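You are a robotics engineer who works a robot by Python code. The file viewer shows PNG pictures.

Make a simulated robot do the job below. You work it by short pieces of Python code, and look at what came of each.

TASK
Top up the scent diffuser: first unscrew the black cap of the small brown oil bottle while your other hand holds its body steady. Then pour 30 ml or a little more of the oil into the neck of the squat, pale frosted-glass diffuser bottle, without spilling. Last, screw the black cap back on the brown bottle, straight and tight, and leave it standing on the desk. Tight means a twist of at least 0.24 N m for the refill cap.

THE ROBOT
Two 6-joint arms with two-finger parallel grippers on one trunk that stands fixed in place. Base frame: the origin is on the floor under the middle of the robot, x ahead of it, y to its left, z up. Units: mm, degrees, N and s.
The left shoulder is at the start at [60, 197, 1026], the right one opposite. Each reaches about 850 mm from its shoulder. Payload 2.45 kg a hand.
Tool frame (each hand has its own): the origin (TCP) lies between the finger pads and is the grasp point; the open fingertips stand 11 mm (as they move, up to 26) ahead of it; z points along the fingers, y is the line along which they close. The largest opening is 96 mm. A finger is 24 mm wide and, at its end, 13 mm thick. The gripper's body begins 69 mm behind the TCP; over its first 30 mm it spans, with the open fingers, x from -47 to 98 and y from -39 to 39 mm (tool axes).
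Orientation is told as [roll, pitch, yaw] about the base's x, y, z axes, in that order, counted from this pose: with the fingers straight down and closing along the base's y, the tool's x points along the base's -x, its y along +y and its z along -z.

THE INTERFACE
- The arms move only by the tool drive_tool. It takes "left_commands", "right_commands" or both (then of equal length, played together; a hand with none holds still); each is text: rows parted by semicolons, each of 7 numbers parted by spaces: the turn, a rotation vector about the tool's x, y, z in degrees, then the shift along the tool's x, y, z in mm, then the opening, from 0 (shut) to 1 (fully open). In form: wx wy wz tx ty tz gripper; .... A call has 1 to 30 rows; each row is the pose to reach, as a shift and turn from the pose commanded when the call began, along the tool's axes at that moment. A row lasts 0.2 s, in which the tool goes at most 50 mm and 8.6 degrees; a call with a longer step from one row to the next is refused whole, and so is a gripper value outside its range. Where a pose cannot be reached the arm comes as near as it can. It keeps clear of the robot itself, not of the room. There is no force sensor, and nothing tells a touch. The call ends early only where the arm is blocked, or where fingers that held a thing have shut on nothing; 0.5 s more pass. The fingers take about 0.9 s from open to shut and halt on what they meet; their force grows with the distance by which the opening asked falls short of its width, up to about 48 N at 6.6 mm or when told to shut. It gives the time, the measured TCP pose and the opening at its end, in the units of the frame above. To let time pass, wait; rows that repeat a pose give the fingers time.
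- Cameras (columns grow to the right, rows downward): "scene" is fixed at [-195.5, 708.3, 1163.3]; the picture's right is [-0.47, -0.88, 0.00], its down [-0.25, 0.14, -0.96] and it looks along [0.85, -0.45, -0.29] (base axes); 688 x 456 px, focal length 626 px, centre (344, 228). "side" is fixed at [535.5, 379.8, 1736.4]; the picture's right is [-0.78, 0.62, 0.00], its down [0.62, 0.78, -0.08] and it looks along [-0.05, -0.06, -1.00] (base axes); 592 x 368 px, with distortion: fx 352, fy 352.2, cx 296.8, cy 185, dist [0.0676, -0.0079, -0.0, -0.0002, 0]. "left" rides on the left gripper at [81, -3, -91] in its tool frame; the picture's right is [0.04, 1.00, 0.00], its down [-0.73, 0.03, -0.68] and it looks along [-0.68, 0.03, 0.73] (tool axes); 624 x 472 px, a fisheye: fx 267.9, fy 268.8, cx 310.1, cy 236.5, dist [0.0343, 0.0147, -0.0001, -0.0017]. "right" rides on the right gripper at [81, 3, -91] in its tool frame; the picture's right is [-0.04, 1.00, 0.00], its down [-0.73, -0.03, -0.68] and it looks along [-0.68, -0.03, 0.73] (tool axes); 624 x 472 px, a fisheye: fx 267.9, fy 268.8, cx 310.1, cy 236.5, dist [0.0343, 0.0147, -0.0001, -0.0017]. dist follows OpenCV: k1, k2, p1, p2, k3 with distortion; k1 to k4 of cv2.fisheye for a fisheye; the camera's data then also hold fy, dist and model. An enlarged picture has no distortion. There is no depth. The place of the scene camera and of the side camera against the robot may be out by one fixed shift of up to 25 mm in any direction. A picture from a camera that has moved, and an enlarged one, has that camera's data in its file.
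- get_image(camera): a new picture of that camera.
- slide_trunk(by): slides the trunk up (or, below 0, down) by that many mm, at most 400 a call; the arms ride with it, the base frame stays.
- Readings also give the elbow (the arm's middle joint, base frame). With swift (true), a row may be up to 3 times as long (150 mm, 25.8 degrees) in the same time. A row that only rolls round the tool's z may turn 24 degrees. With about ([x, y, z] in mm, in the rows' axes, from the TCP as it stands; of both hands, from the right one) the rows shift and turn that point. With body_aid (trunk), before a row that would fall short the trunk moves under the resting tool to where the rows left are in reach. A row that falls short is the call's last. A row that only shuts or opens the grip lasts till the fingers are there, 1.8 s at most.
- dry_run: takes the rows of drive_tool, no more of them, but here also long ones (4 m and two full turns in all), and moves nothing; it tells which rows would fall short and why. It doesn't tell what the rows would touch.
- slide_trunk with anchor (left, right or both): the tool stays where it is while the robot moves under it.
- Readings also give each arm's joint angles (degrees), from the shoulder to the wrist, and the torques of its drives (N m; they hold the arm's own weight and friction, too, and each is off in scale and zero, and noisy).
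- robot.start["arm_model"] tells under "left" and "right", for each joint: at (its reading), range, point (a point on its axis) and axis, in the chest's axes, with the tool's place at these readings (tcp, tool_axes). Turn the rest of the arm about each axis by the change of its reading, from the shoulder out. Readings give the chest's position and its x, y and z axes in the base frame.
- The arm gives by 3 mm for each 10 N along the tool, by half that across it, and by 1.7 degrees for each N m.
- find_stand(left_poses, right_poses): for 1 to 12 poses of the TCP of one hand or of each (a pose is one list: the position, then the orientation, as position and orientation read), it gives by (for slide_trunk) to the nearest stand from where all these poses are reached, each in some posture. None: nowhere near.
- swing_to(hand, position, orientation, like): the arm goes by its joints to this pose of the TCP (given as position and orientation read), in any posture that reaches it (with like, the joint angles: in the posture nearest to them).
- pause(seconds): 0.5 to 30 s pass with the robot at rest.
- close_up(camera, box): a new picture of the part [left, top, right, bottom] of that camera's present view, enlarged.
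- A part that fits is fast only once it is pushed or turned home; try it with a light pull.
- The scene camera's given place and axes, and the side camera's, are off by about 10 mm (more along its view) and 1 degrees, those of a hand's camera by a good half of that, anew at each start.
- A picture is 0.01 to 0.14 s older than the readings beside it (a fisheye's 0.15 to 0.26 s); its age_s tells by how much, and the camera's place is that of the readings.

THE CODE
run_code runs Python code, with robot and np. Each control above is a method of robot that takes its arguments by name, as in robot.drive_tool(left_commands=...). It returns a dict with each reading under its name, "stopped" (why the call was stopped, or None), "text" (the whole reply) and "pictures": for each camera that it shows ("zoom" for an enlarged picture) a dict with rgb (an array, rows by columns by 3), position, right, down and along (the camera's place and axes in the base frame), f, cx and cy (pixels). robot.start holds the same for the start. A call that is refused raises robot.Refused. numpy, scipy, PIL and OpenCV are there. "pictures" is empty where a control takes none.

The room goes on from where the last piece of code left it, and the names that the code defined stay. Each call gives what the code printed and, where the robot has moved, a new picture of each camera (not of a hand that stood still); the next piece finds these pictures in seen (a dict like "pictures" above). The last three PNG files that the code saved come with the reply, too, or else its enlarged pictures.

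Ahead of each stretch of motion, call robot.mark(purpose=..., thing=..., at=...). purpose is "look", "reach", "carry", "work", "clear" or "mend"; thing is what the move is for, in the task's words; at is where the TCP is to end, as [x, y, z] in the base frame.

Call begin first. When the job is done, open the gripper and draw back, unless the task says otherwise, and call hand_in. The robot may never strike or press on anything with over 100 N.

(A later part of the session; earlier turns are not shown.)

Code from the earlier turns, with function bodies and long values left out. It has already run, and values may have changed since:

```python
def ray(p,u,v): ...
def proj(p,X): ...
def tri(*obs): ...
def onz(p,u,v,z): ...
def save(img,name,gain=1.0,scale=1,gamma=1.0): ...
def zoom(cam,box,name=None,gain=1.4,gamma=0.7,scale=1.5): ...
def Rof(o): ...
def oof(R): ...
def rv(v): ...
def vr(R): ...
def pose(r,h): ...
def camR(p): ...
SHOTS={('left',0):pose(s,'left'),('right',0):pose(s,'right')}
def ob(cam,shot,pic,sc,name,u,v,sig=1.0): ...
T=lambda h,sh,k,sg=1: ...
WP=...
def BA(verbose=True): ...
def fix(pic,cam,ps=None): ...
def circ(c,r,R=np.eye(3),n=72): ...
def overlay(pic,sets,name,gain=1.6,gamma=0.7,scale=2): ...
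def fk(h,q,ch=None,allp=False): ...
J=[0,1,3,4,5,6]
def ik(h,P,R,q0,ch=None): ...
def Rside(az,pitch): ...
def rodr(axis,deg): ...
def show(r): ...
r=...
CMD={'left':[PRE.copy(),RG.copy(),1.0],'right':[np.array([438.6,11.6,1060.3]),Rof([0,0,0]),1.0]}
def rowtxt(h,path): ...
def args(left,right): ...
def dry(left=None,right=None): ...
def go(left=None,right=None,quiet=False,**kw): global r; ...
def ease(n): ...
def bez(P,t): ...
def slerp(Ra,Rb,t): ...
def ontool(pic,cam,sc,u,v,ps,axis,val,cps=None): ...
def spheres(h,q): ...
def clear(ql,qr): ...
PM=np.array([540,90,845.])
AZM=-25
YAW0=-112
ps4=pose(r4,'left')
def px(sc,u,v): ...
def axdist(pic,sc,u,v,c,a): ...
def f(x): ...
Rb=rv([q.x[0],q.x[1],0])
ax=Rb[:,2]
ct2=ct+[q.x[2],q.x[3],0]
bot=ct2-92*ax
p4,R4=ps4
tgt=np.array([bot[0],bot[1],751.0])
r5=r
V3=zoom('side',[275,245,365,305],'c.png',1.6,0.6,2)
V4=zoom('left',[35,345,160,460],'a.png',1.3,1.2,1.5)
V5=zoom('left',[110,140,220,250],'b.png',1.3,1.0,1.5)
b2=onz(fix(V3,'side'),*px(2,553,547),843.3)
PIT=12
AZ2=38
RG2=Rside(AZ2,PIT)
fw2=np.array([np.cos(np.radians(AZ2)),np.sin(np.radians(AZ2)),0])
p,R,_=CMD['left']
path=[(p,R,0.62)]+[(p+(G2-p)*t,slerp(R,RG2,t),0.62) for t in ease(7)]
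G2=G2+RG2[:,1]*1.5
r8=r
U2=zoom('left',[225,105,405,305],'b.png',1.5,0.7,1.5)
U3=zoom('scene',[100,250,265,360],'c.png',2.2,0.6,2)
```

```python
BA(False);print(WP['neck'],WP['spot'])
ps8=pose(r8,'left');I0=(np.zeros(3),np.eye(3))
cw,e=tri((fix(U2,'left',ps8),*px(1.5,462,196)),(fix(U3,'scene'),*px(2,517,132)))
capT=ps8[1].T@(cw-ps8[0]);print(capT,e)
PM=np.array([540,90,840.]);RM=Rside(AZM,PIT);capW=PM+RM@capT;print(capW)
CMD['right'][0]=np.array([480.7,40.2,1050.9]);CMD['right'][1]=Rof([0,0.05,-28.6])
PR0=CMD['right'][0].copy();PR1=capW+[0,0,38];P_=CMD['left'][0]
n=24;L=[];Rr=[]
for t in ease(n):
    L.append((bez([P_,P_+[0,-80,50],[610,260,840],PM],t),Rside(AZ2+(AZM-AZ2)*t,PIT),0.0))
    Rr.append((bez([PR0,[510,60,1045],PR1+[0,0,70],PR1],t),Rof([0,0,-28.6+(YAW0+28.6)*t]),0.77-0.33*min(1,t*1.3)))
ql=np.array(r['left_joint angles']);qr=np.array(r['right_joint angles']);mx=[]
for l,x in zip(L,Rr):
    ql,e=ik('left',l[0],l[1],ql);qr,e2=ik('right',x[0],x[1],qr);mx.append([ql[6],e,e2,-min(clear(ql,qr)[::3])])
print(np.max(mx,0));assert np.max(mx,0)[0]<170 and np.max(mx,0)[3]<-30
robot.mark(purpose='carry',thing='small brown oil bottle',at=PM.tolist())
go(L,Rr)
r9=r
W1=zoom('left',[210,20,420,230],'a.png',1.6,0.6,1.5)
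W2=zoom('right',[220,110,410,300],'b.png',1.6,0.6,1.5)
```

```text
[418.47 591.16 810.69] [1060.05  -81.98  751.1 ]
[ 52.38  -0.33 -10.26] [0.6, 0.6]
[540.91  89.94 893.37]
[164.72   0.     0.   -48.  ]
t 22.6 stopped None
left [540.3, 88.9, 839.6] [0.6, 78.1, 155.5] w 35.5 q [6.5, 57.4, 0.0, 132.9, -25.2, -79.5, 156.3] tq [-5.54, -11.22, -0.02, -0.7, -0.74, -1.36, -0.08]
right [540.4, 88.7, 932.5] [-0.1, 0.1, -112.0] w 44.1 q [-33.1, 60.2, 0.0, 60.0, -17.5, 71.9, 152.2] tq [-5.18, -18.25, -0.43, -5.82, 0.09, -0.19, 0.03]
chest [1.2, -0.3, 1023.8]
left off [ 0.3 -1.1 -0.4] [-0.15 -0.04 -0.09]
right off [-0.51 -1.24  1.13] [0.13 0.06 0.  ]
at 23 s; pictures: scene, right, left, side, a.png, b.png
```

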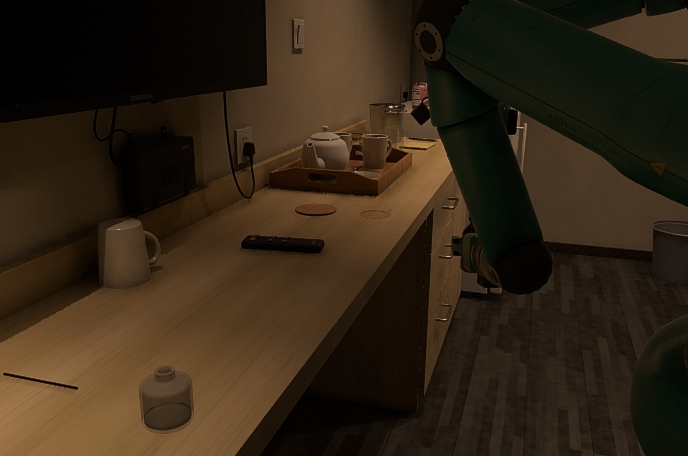

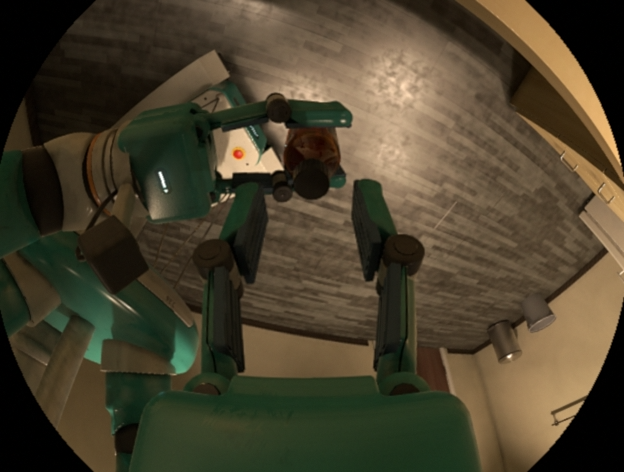

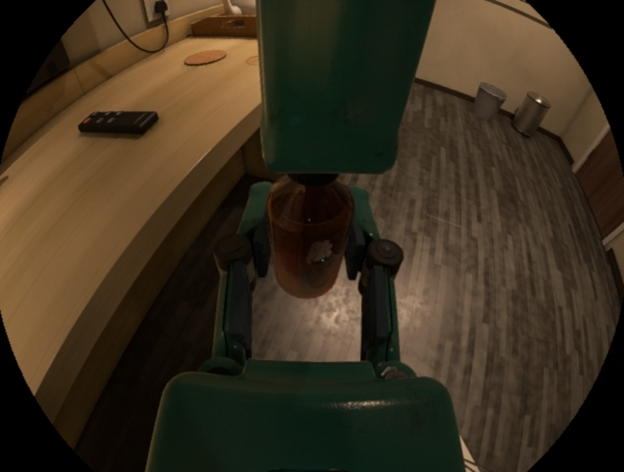

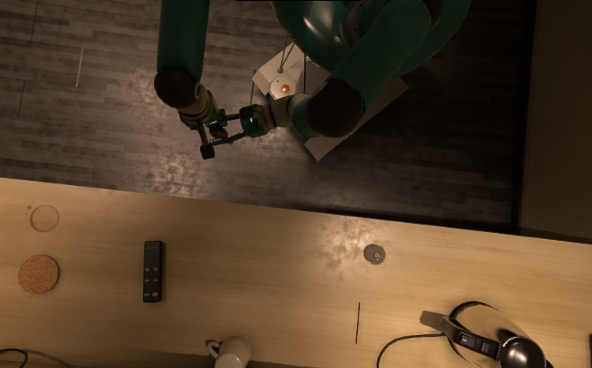

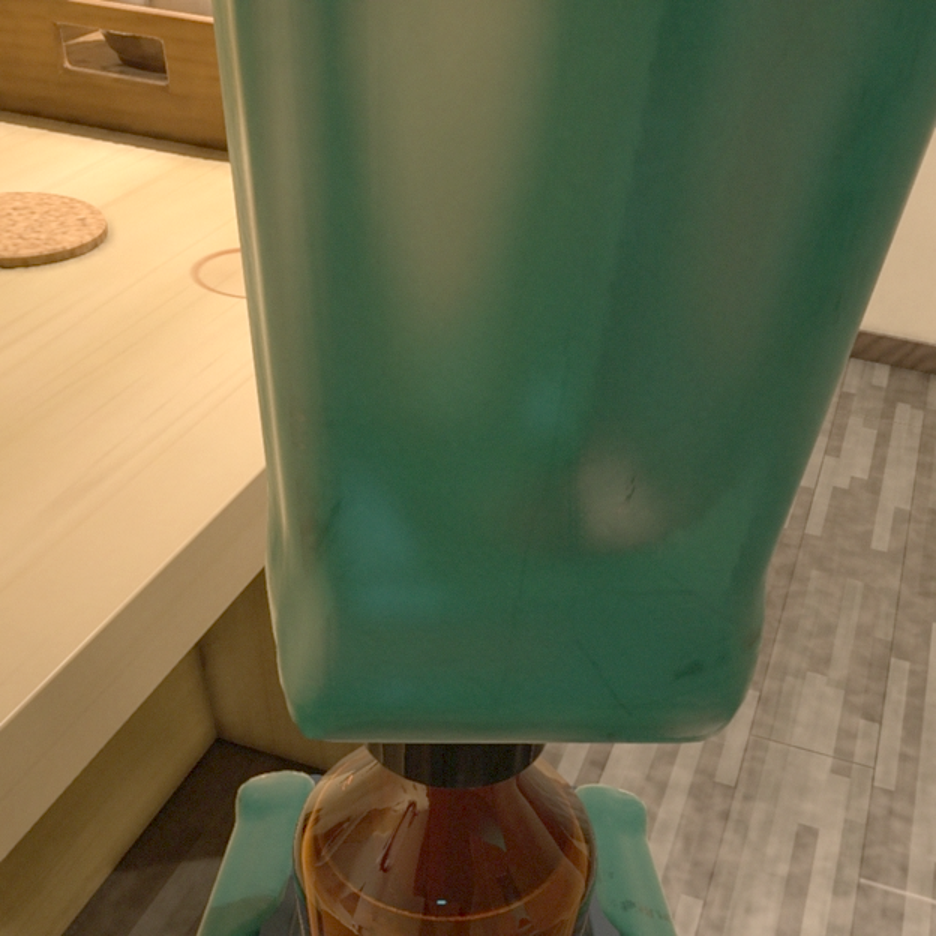

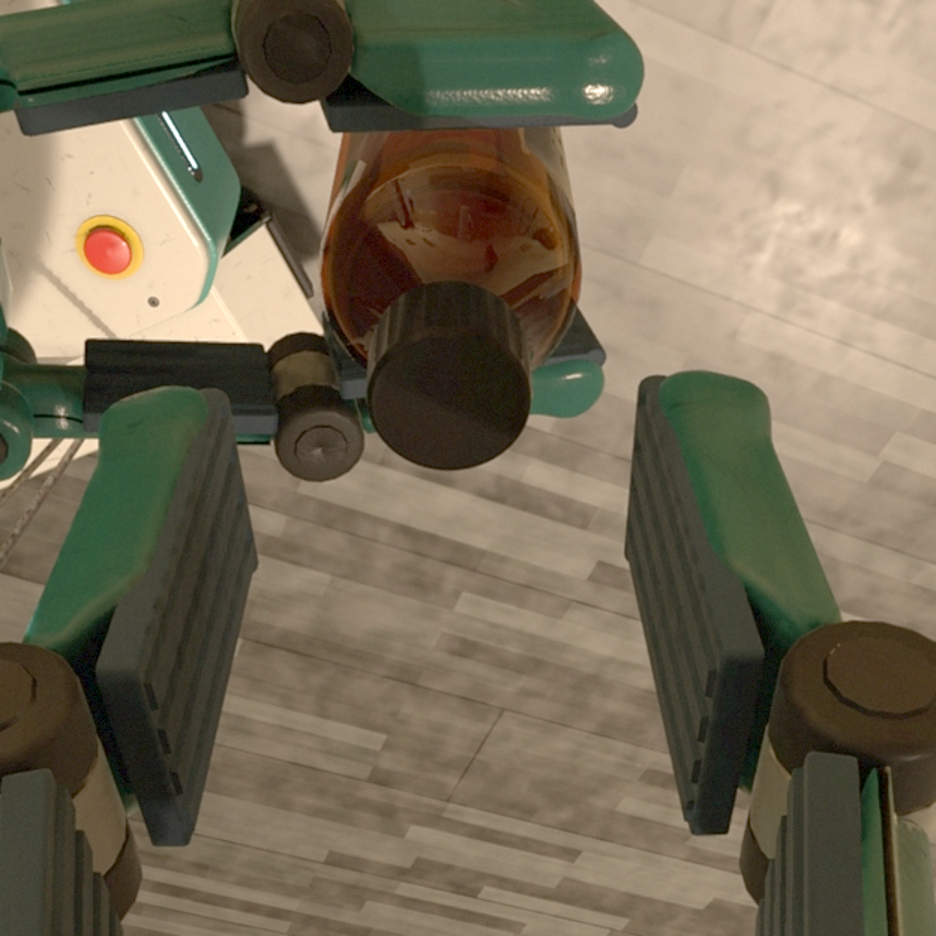

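```python
pl,pr=pose(r9,'left'),pose(r9,'right')
cw=pl[0]+pl[1]@capT;print('by readings, cap in right tool',pr[1].T@(cw-pr[0]))
print('right cam, at z=39.5',ontool(W2,'right',1.5,449,398,I0,2,39.5,I0))
for u,v in[(272,620),(764,620)]: print('finger edge in right tool',ontool(W1,'left',1.5,u,v,pr,1,-31,pl))
print('tip',ontool(W1,'left',1.5,510,742,pr,1,-33,pl))
print('left knuckles by right cam',ontool(W2,'right',1.5,321,447,pl,0,13.5,pr),ontool(W2,'right',1.5,296,47,pl,0,13.5,pr))
print('left knuckles by left cam',ontool(U2,'left',1.5,780,687,I0,0,13.5,I0),ontool(U2,'left',1.5,96,664,I0,0,13.5,I0))
axT=RG2.T@[0,0,1.];Rbw=pl[1]@RG2.T
overlay(fix(W2,'right',pr),[circ(cw-h*Rbw[:,2],r_,Rbw,48) for h,r_ in[(32,19),(0.5,10.3),(12,10.3)]],'a.png',1.8,scale=2)
overlay(fix(U2,'left',pl),[circ(cw-h*Rbw[:,2],r_,Rbw,48) for h,r_ in[(32,19),(0.5,10.3),(12,10.3),(91,18.5)]],'b.png',1.8,scale=2)
```

```text
by readings, cap in right tool [ 0.48  0.68 39.53]
right cam, at z=39.5 [ 0.76  1.47 39.5 ]
finger edge in right tool [ 13.12 -31.    19.04]
finger edge in right tool [-13.33 -31.    18.52]
tip [ -0.07 -33.    25.48]
left knuckles by right cam [ 13.5   30.85 -21.9 ] [ 13.5  -30.13 -21.94]
left knuckles by left cam [ 13.5   30.25 -21.84] [ 13.5  -30.41 -21.99]
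at 23 s; pictures: a.png, b.png
```

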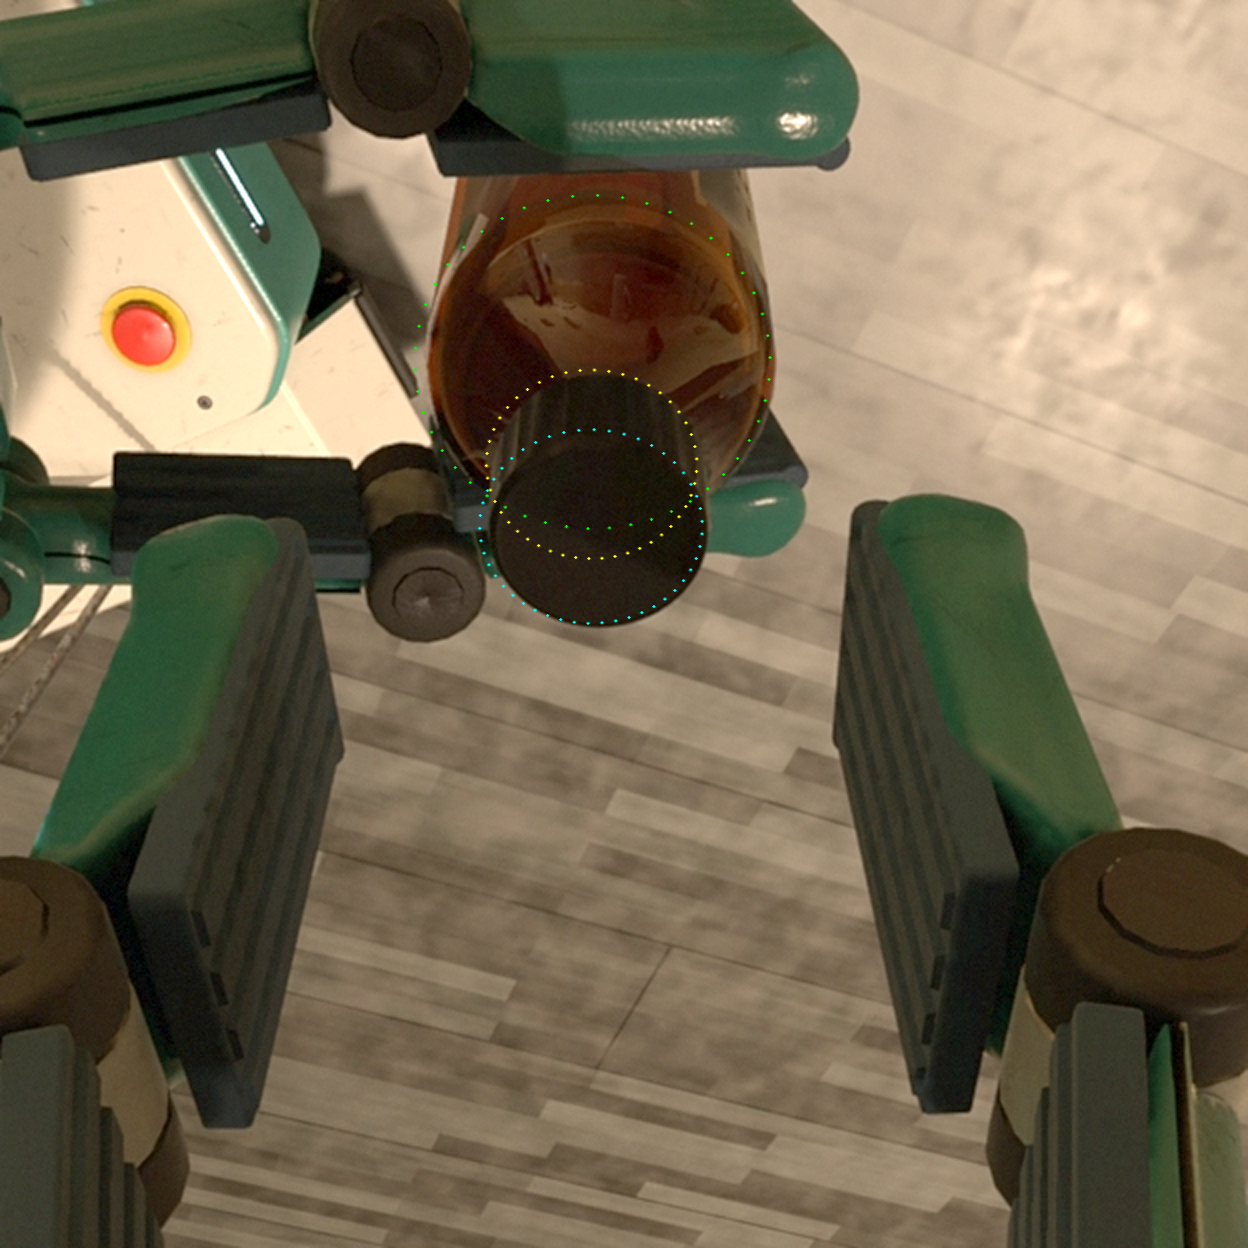

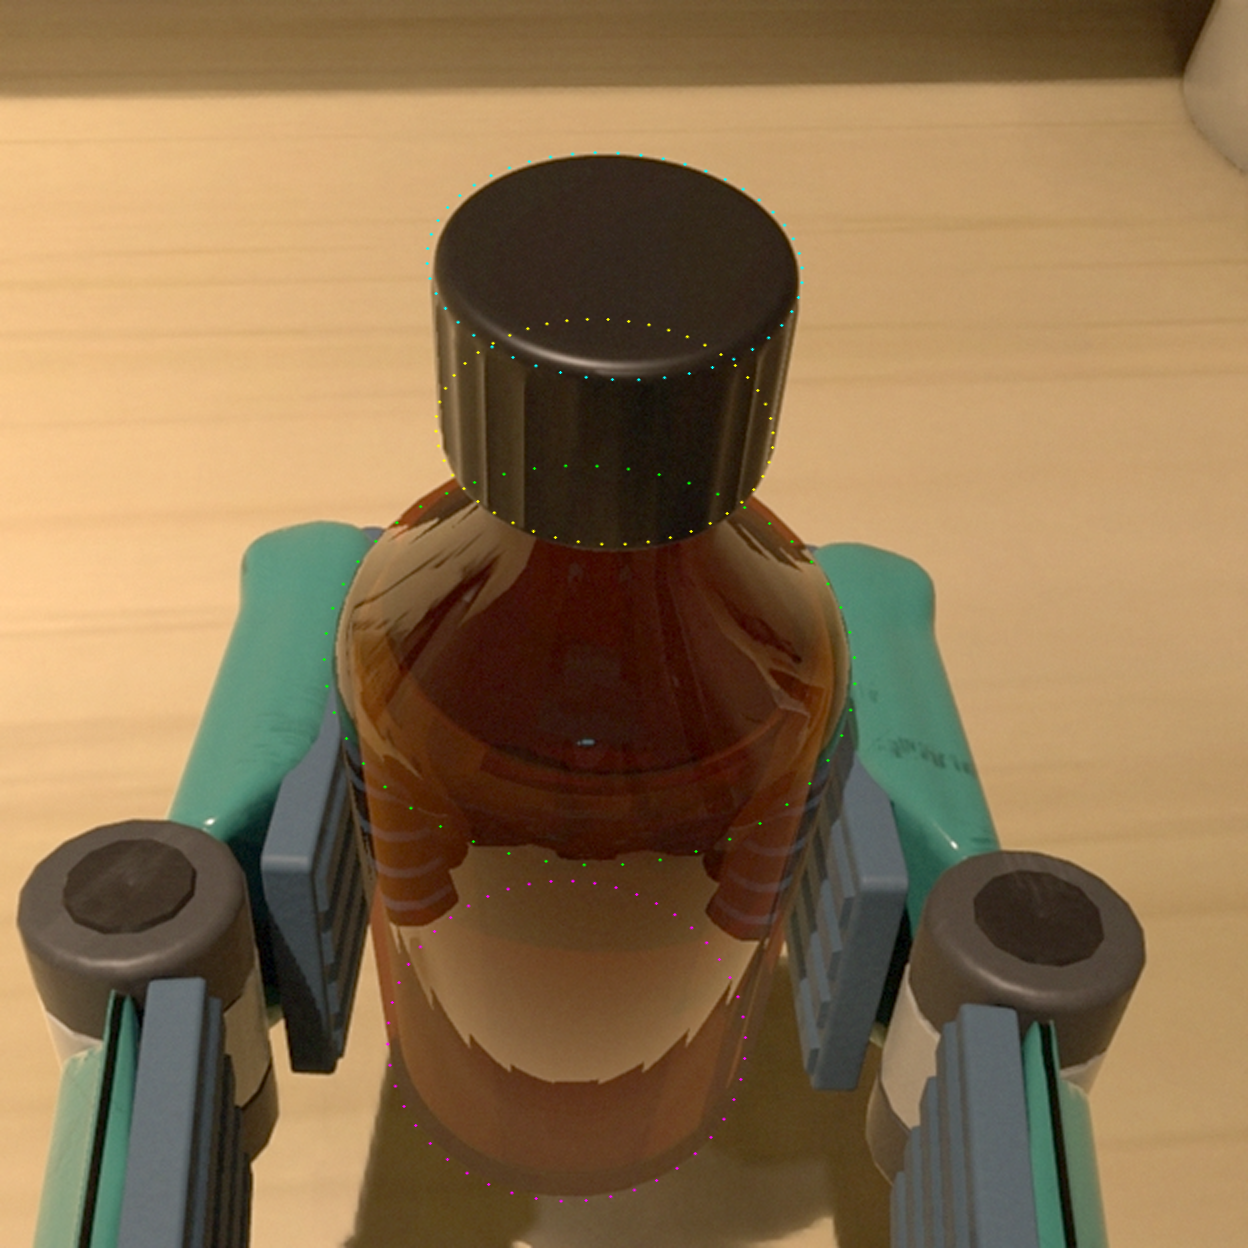

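```python
p,R,g=CMD['right'];PC=p+R@[0.5,1.2,26.5]
robot.mark(purpose='reach',thing='black cap',at=PC.tolist())
go(right=[(p+(PC-p)*t,R,0.44-0.08*t) for t in ease(4)]+[(PC,R,0.0)])
r10=r
def rel(r):
    pl,pr=pose(r,'left'),pose(r,'right');return (pr[0]-(pl[0]+pl[1]@capT))
print(rel(r))
W3=zoom('right',[250,135,370,255],'a.png',2.5,0.6,1.5)
W4=zoom('left',[225,105,405,305],'b.png',2,0.6,1.5)
W5=zoom('side',[165,90,285,170],'c.png',2,0.6,2)
print(r['text'])
```

```text
t 24.6 stopped None
left [540.0, 89.1, 839.7] [0.6, 78.1, 155.5] w 35.0 q [6.6, 57.4, 0.0, 132.9, -25.2, -79.6, 156.2] tq [-5.29, -11.17, 0.12, -1.32, -0.81, -1.3, 0.03]
right [541.7, 86.9, 904.5] [-0.2, 0.0, -112.0] w 20.6 q [-32.3, 61.7, 0.0, 61.9, -18.1, 68.5, 152.6] tq [-5.6, -18.55, -0.3, -5.09, 0.26, -0.15, 0.03]
chest [1.2, -0.3, 1023.8]
left off [ 0.  -0.9 -0.3] [-0.15 -0.04 -0.09]
right off [-0.51 -3.05 -0.37] [0.07 0.19 0.  ]
[ 0.82 -2.28 11.43]
t: 24.6
left_position: [540.0, 89.1, 839.7]
left_orientation: [0.6, 78.1, 155.5]
left_gripper_width: 35.0
left_joint angles: [6.6, 57.4, 0.0, 132.9, -25.2, -79.6, 156.2]
left_joint torques: [-5.29, -11.17, 0.12, -1.32, -0.81, -1.3, 0.03]
left_elbow: [358.5, 283.3, 1153.8]
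right_position: [541.7, 86.9, 904.5]
right_orientation: [-0.2, 0.0, -112.0]
right_gripper_width: 20.6
right_joint angles: [-32.3, 61.7, 0.0, 61.9, -18.1, 68.5, 152.6]
right_joint torques: [-5.6, -18.55, -0.3, -5.09, 0.26, -0.15, 0.03]
right_elbow: [326.3, -81.9, 1202.3]
right joints allow a turn about the tool's z of: [20.0, -320.0]
trunk travel left (down, up): [-501.0, 89.0]
chest position: [1.2, -0.3, 1023.8]
chest axes: [[1.0, 0.0, -0.0008], [0.0, 1.0, 0.0], [0.0008, 0.0, 1.0]]
at 25 s; pictures: scene, right, side, a.png, b.png, c.png
```

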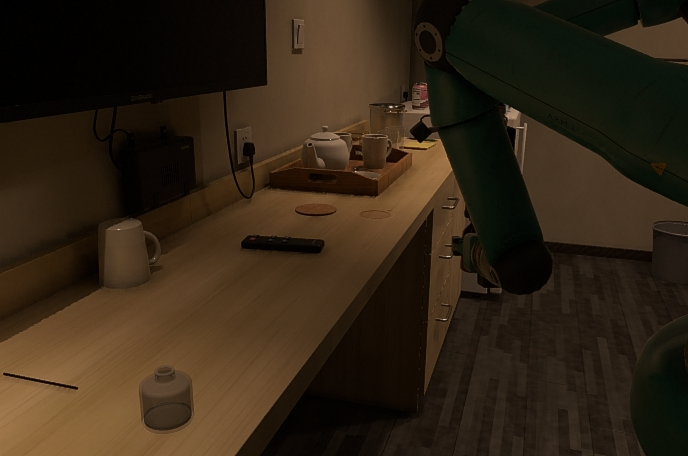

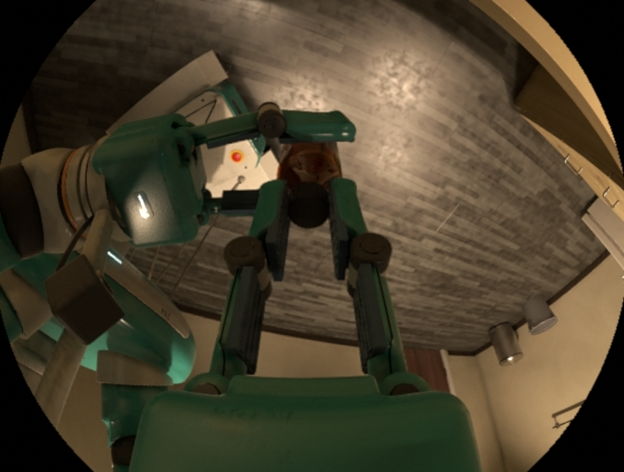

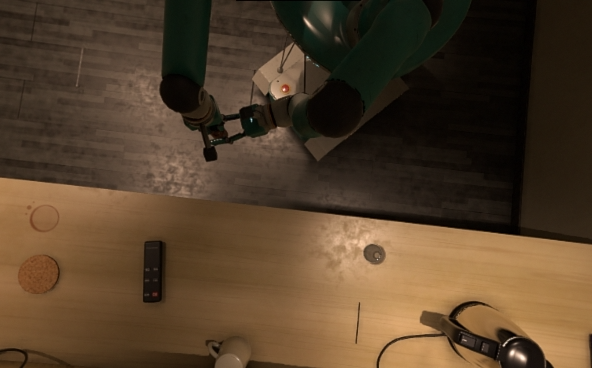

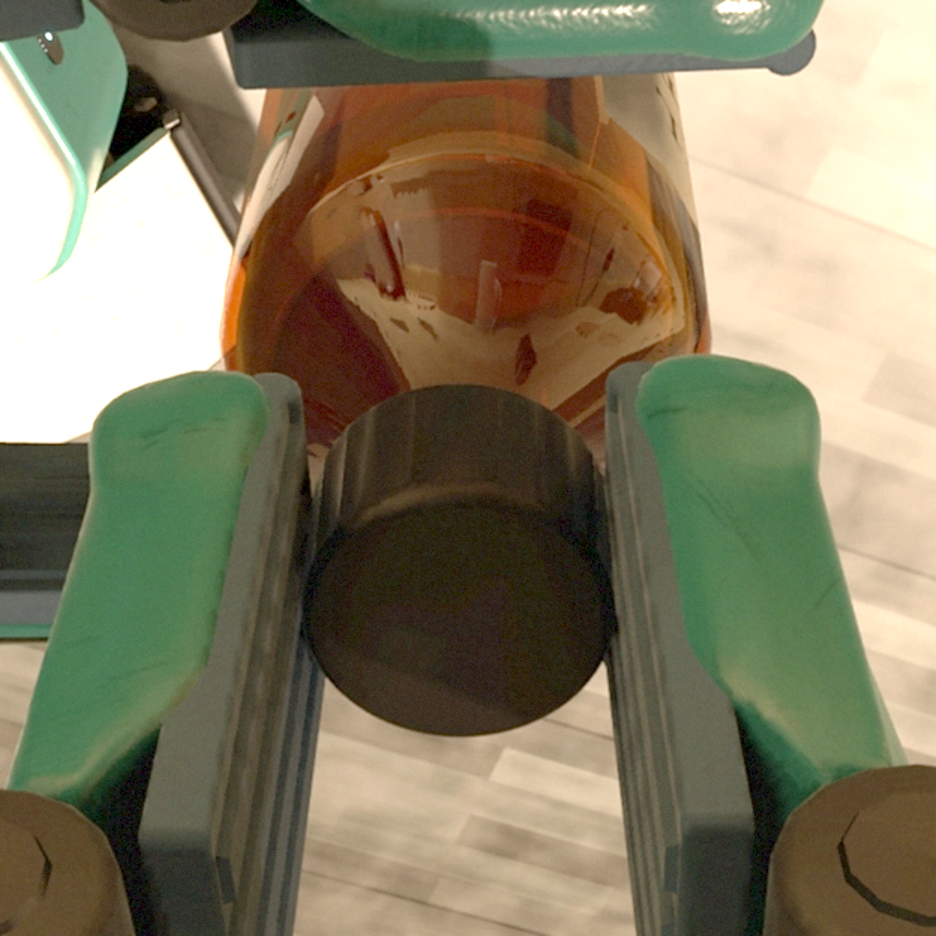

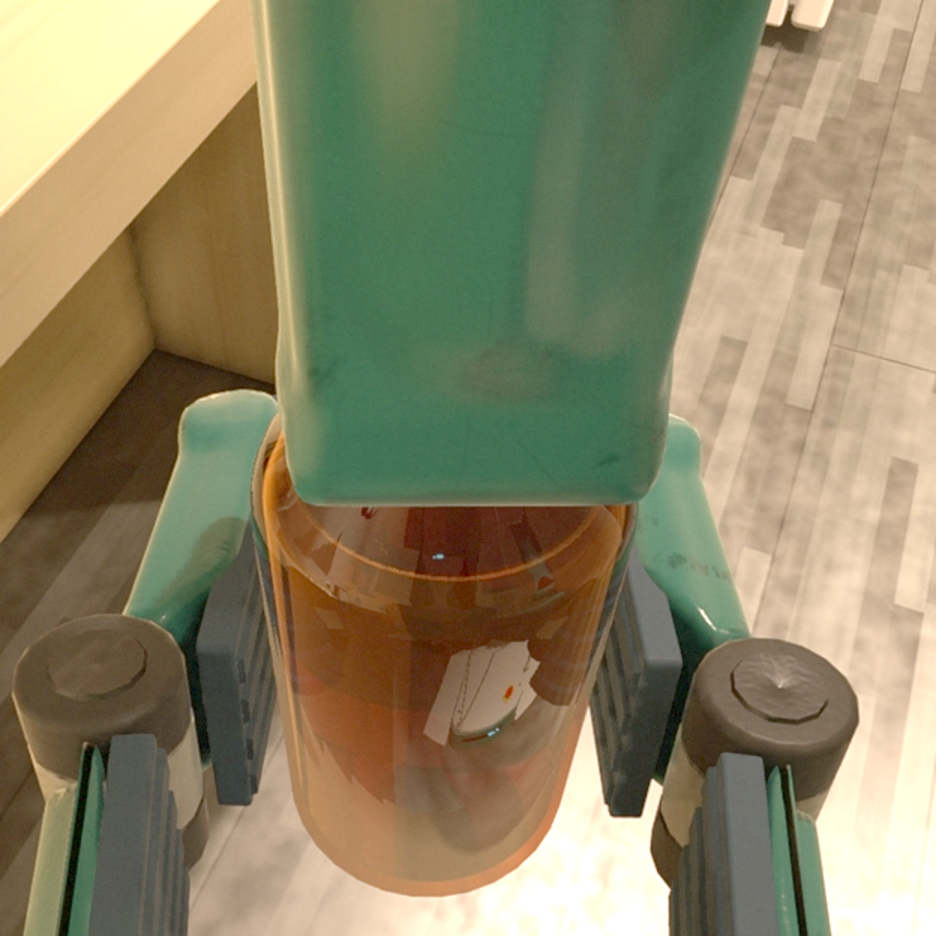

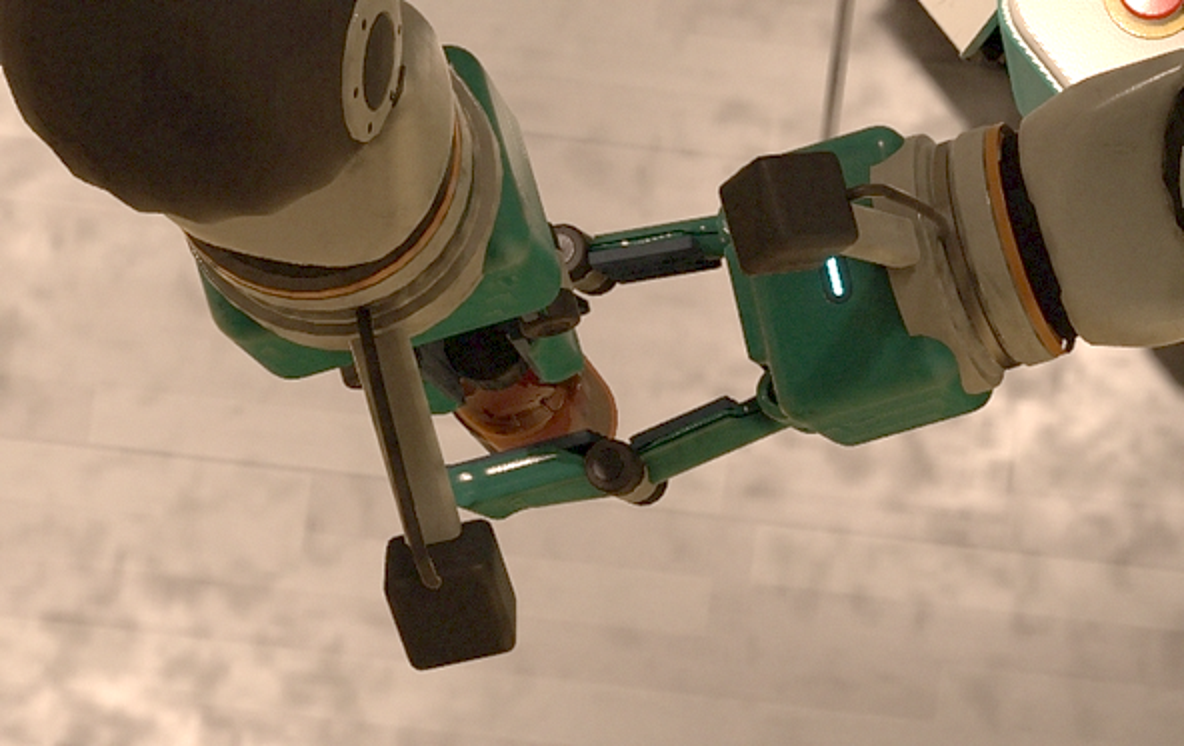

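```python
pl,pr=pose(r10,'left'),pose(r10,'right')
cw=pl[0]+pl[1]@capT;print('by readings, cap in right tool',pr[1].T@(cw-pr[0]))
for z in(10.5,11.5,12.5): print('right cam',ontool(W3,'right',1.5,459,604,I0,2,z,I0))
for u,v in[(281,400),(671,400)]: print('finger edge in right tool',ontool(W4,'left',1.5,u,v,pr,1,-19.5,pl))
print('tip',ontool(W4,'left',1.5,470,505,pr,1,-21.5,pl))
def Xring(pic,cam,sc,pts,z):
    Q=np.array([ontool(pic,cam,sc,u,v,I0,2,z,I0) for u,v in pts])[:,:2]
    s_=np.linalg.lstsq(np.c_[2*Q,np.ones(len(Q))],(Q**2).sum(1),rcond=None)[0];return s_[:2],np.sqrt(s_[2]+s_[:2]@s_[:2])
for z in(11.5,12.5,13.5): print(z,Xring(W3,'right',1.5,[(303,615),(615,605),(460,735),(360,706),(565,700)],z),Xring(W3,'right',1.5,[(457,384),(335,443),(585,440),(390,398),(530,398)],z+11.3))
capR=np.array([2.0,0,11.7])
def capturn(c,y0,y1,dz,n,g=0.0,es=True,off=None):
    off=capR if off is None else off
    out=[]
    for t in (ease(n) if es else np.arange(1,n+1)/n):
        R=Rof([0,0,y0+(y1-y0)*t]);out.append((c+[0,0,dz*t]-R@off,R,g))
    return out
C0=CMD['right'][0]+CMD['right'][1]@capR
pp=capturn(C0,YAW0,YAW0+315,2.2,21)
d=robot.dry_run(**args(None,pp));print(d['text'])
```

```text
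by readings, cap in right tool [ 1.81 -1.58 11.44]
right cam [ 4.5   0.17 10.5 ]
right cam [ 3.74  0.14 11.5 ]
right cam [ 2.97  0.1  12.5 ]
finger edge in right tool [ 14.4  -19.5   15.47]
finger edge in right tool [-11.68 -19.5   15.29]
tip [  1.46 -21.5   23.65]
11.5 (array([2.71, 0.07]), np.float64(9.782071971304779)) (array([2.81, 0.19]), np.float64(9.835538853755123))
12.5 (array([1.93, 0.03]), np.float64(9.881765607248946)) (array([2.12, 0.15]), np.float64(9.925425706858764))
13.5 (array([ 1.16, -0.01]), np.float64(9.981459243193115)) (array([1.42, 0.12]), np.float64(10.015312559962382))
right hand would fall short: row 12, 13, 14, 15, 16, 17, 18, 19, 20, 21 (row 12: joint 6 at its end (1 is at the shoulder); short by 2.0 mm and 149.0 degrees; another posture of the arm reaches the last pose; with body_aid the robot looks for a place from which the rows are in reach)
at 25 s; pictures: scene, side
```

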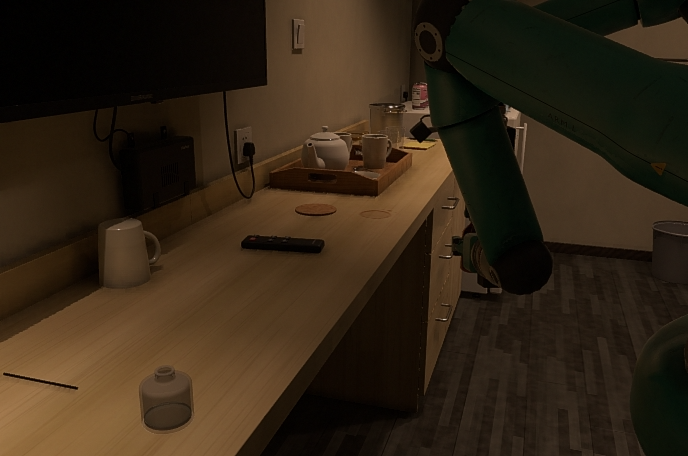

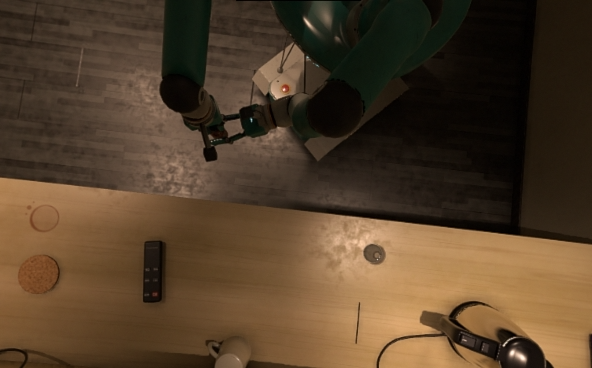

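```python
capR=np.array([1.2,0.1,13.0])
C0=CMD['right'][0]+CMD['right'][1]@capR
robot.mark(purpose='work',thing='black cap',at=CMD['right'][0].tolist())
pp=capturn(C0,YAW0,YAW0+90,0.6,7)
try: go(right=pp)
except robot.Refused as e:
    print(e);go(right=capturn(C0,YAW0,YAW0+90,0.6,11,es=False))
r11=r;print(rel(r))
W6=zoom('right',[250,135,370,255],'a.png',2.5,0.6,1.5)
W7=zoom('left',[225,105,405,305],'b.png',2,0.6,1.5)
W8=zoom('side',[165,90,285,170],'c.png',2,0.6,2)
```

```text
t 26.5 stopped None
left [539.8, 89.3, 839.6] [0.9, 77.9, 155.9] w 35.0 q [6.6, 57.3, 0.0, 132.8, -25.1, -79.3, 156.4] tq [-6.77, -10.76, -0.14, 0.19, -1.56, -1.03, -0.01]
right [543.0, 88.9, 906.4] [-0.2, 0.3, -21.7] w 20.6 q [-32.3, 62.2, 0.0, 60.8, -18.0, 69.3, 62.2] tq [-5.89, -18.41, -0.3, -6.71, 0.39, -1.12, -0.05]
chest [1.2, -0.3, 1023.8]
left off [-0.2 -0.7 -0.4] [-0.13  0.17  0.02]
right off [-0.83 -1.59  0.93] [-0.07  0.35  0.3 ]
[ 2.13 -0.46 13.44]
at 26 s; pictures: scene, right, side, a.png, b.png, c.png
```

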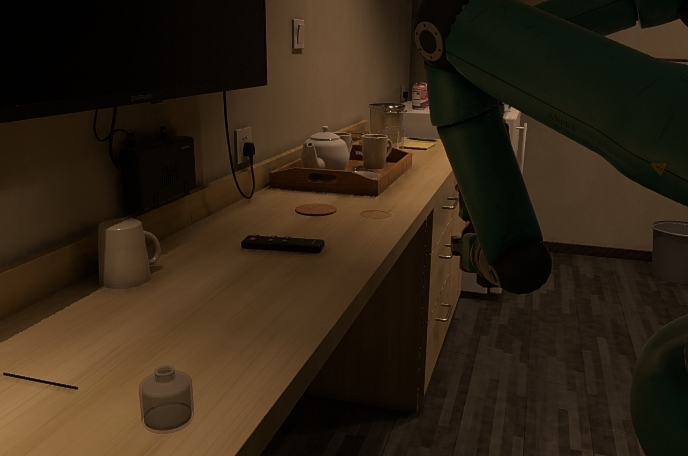

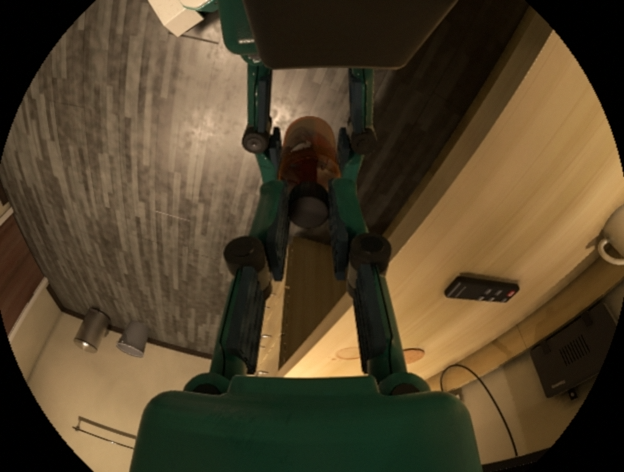

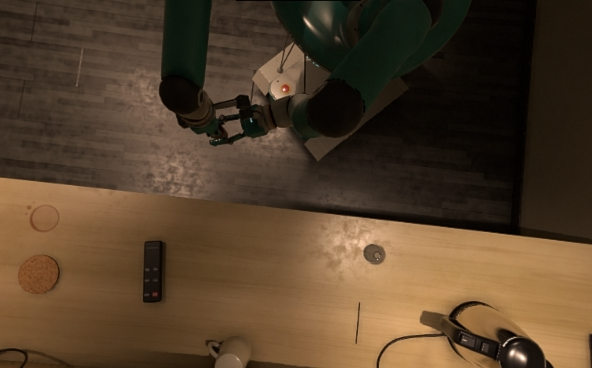

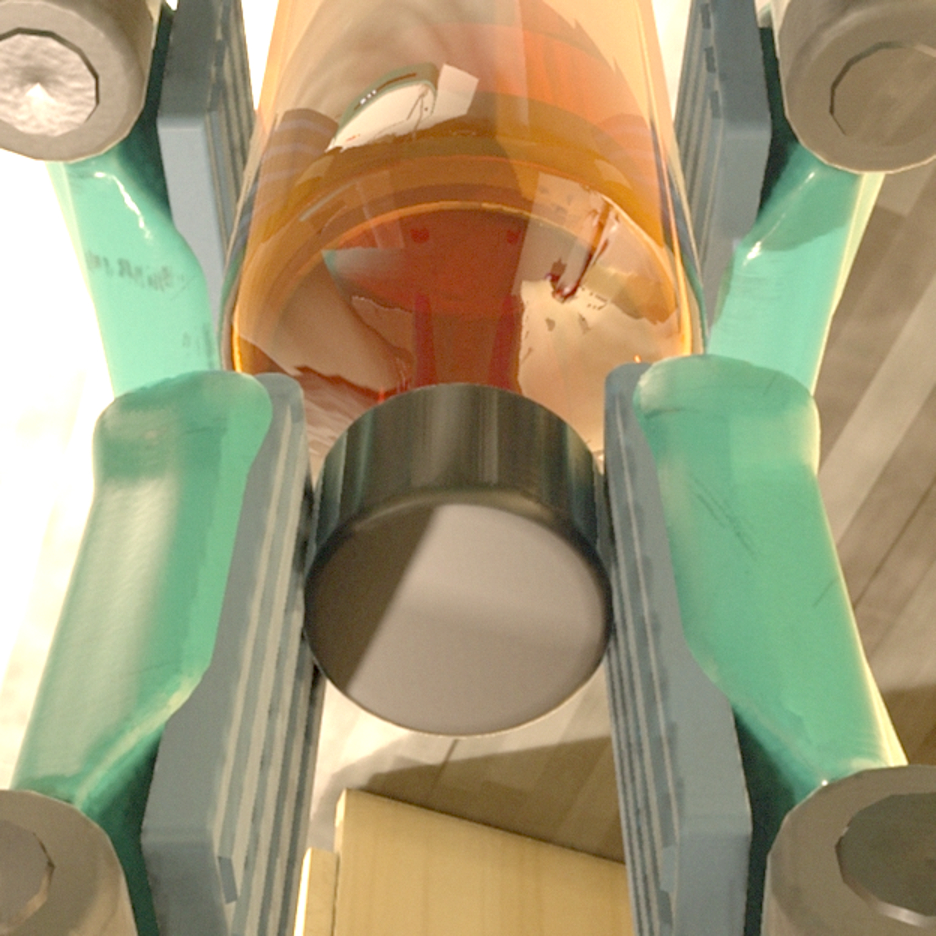

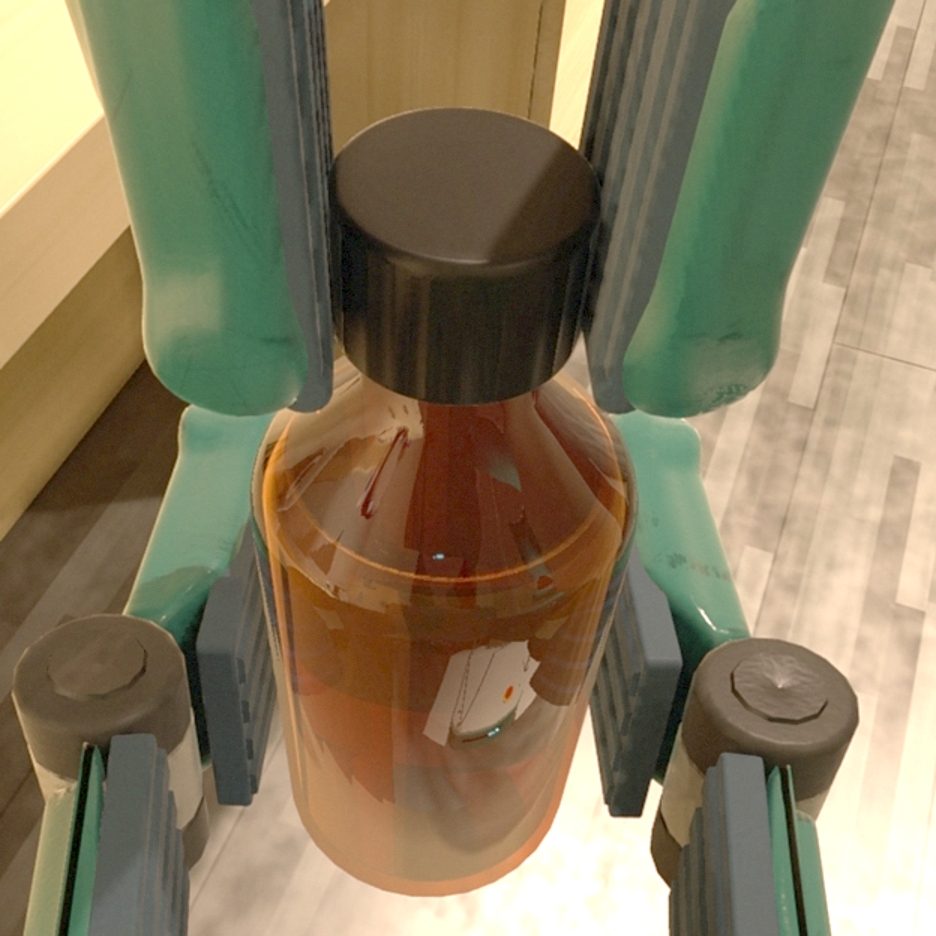

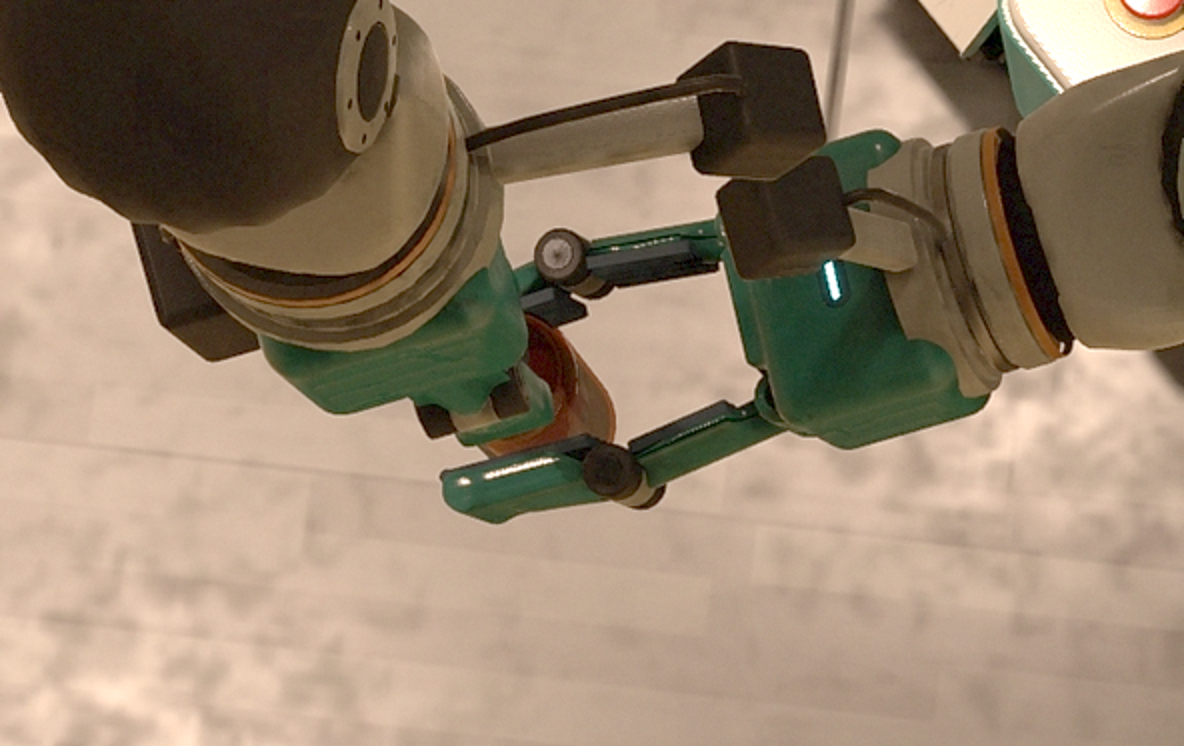

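```python
def rowtxt(h,path):
    p0,Rr,_=CMD[h];out=[];last=np.zeros(3)
    for p,R,g in path:
        v=vr(Rr.T@R);n=np.linalg.norm(v)
        if n>1e-6:
            w=v*(1-360/n)
            if np.linalg.norm(w-last)<np.linalg.norm(v-last): v=w
        last=v
        out.append(' '.join('%.3f'%x for x in np.r_[v,Rr.T@(np.array(p)-p0)])+' %.4f'%g)
    return '; '.join(out)
def wrench(r,r0,h,at):
    q=r[h+'_joint angles'];P,R,pts,ax=fk(h,q,allp=True)
    Jm=np.array([np.r_[np.cross(ax[i],(at-pts[i])/1000),ax[i]] for i in J])
    dt=(np.array(r[h+'_joint torques'])-np.array(r0[h+'_joint torques']))[J]
    w=1/np.array([.3,.4,.3,.08,.08,.04]);Jm=Jm[:,[0,1,2,5]]
    return np.linalg.lstsq(Jm*w[:,None],dt*w,rcond=None)[0]
print('force exerted R',wrench(r11,r9,'right',C0),'L',wrench(r11,r9,'left',C0))
pp=capturn(C0+[0,0,.6],YAW0+90,YAW0+315,1.9,16)
sh=np.array([-0.6,-0.8,0]);pp=[(p+sh*min(1,(i+1)/4),R,g) for i,(p,R,g) in enumerate(pp)];C0=C0+sh
d=robot.dry_run(**args(None,pp));print(d['text'])
if 'every row' in d['text']:
    go(right=pp);r12=r;print(rel(r))
    print('force exerted R',wrench(r,r9,'right',C0),'L',wrench(r,r9,'left',C0))
    W9=zoom('right',[250,135,370,255],'a.png',2,0.6,1.5)
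    W10=zoom('left',[225,105,405,305],'b.png',2,0.6,1.5)
```

```text
force exerted R [ 2.17  3.42 -0.34  0.07] L [-1.67 -1.33  0.09 -0.3 ]
every row is in reach
t 30.0 stopped None
left [540.3, 89.4, 839.1] [1.7, 78.1, 156.5] w 35.0 q [6.6, 57.4, 0.0, 132.9, -25.3, -79.6, 156.4] tq [-6.32, -10.59, 0.0, -0.98, -1.27, -1.32, -0.22]
right [541.5, 89.1, 908.8] [0.2, -0.1, -157.1] w 20.6 q [-32.5, 61.7, 0.0, 61.6, -18.3, 68.9, -161.9] tq [-6.21, -17.37, -0.56, -5.61, 0.52, -0.45, -0.06]
chest [1.3, -0.3, 1023.8]
left off [ 0.3 -0.6 -0.9] [-0.36  0.05 -0.16]
right off [ 0.49 -0.75  1.43] [-0.22  0.01 -0.1 ]
[ 0.24 -0.57 16.33]
force exerted R [-0.52  2.27 -1.1   0.09] L [ 0.65 -1.26  0.6  -0.33]
at 30 s; pictures: scene, right, side, a.png, b.png
```

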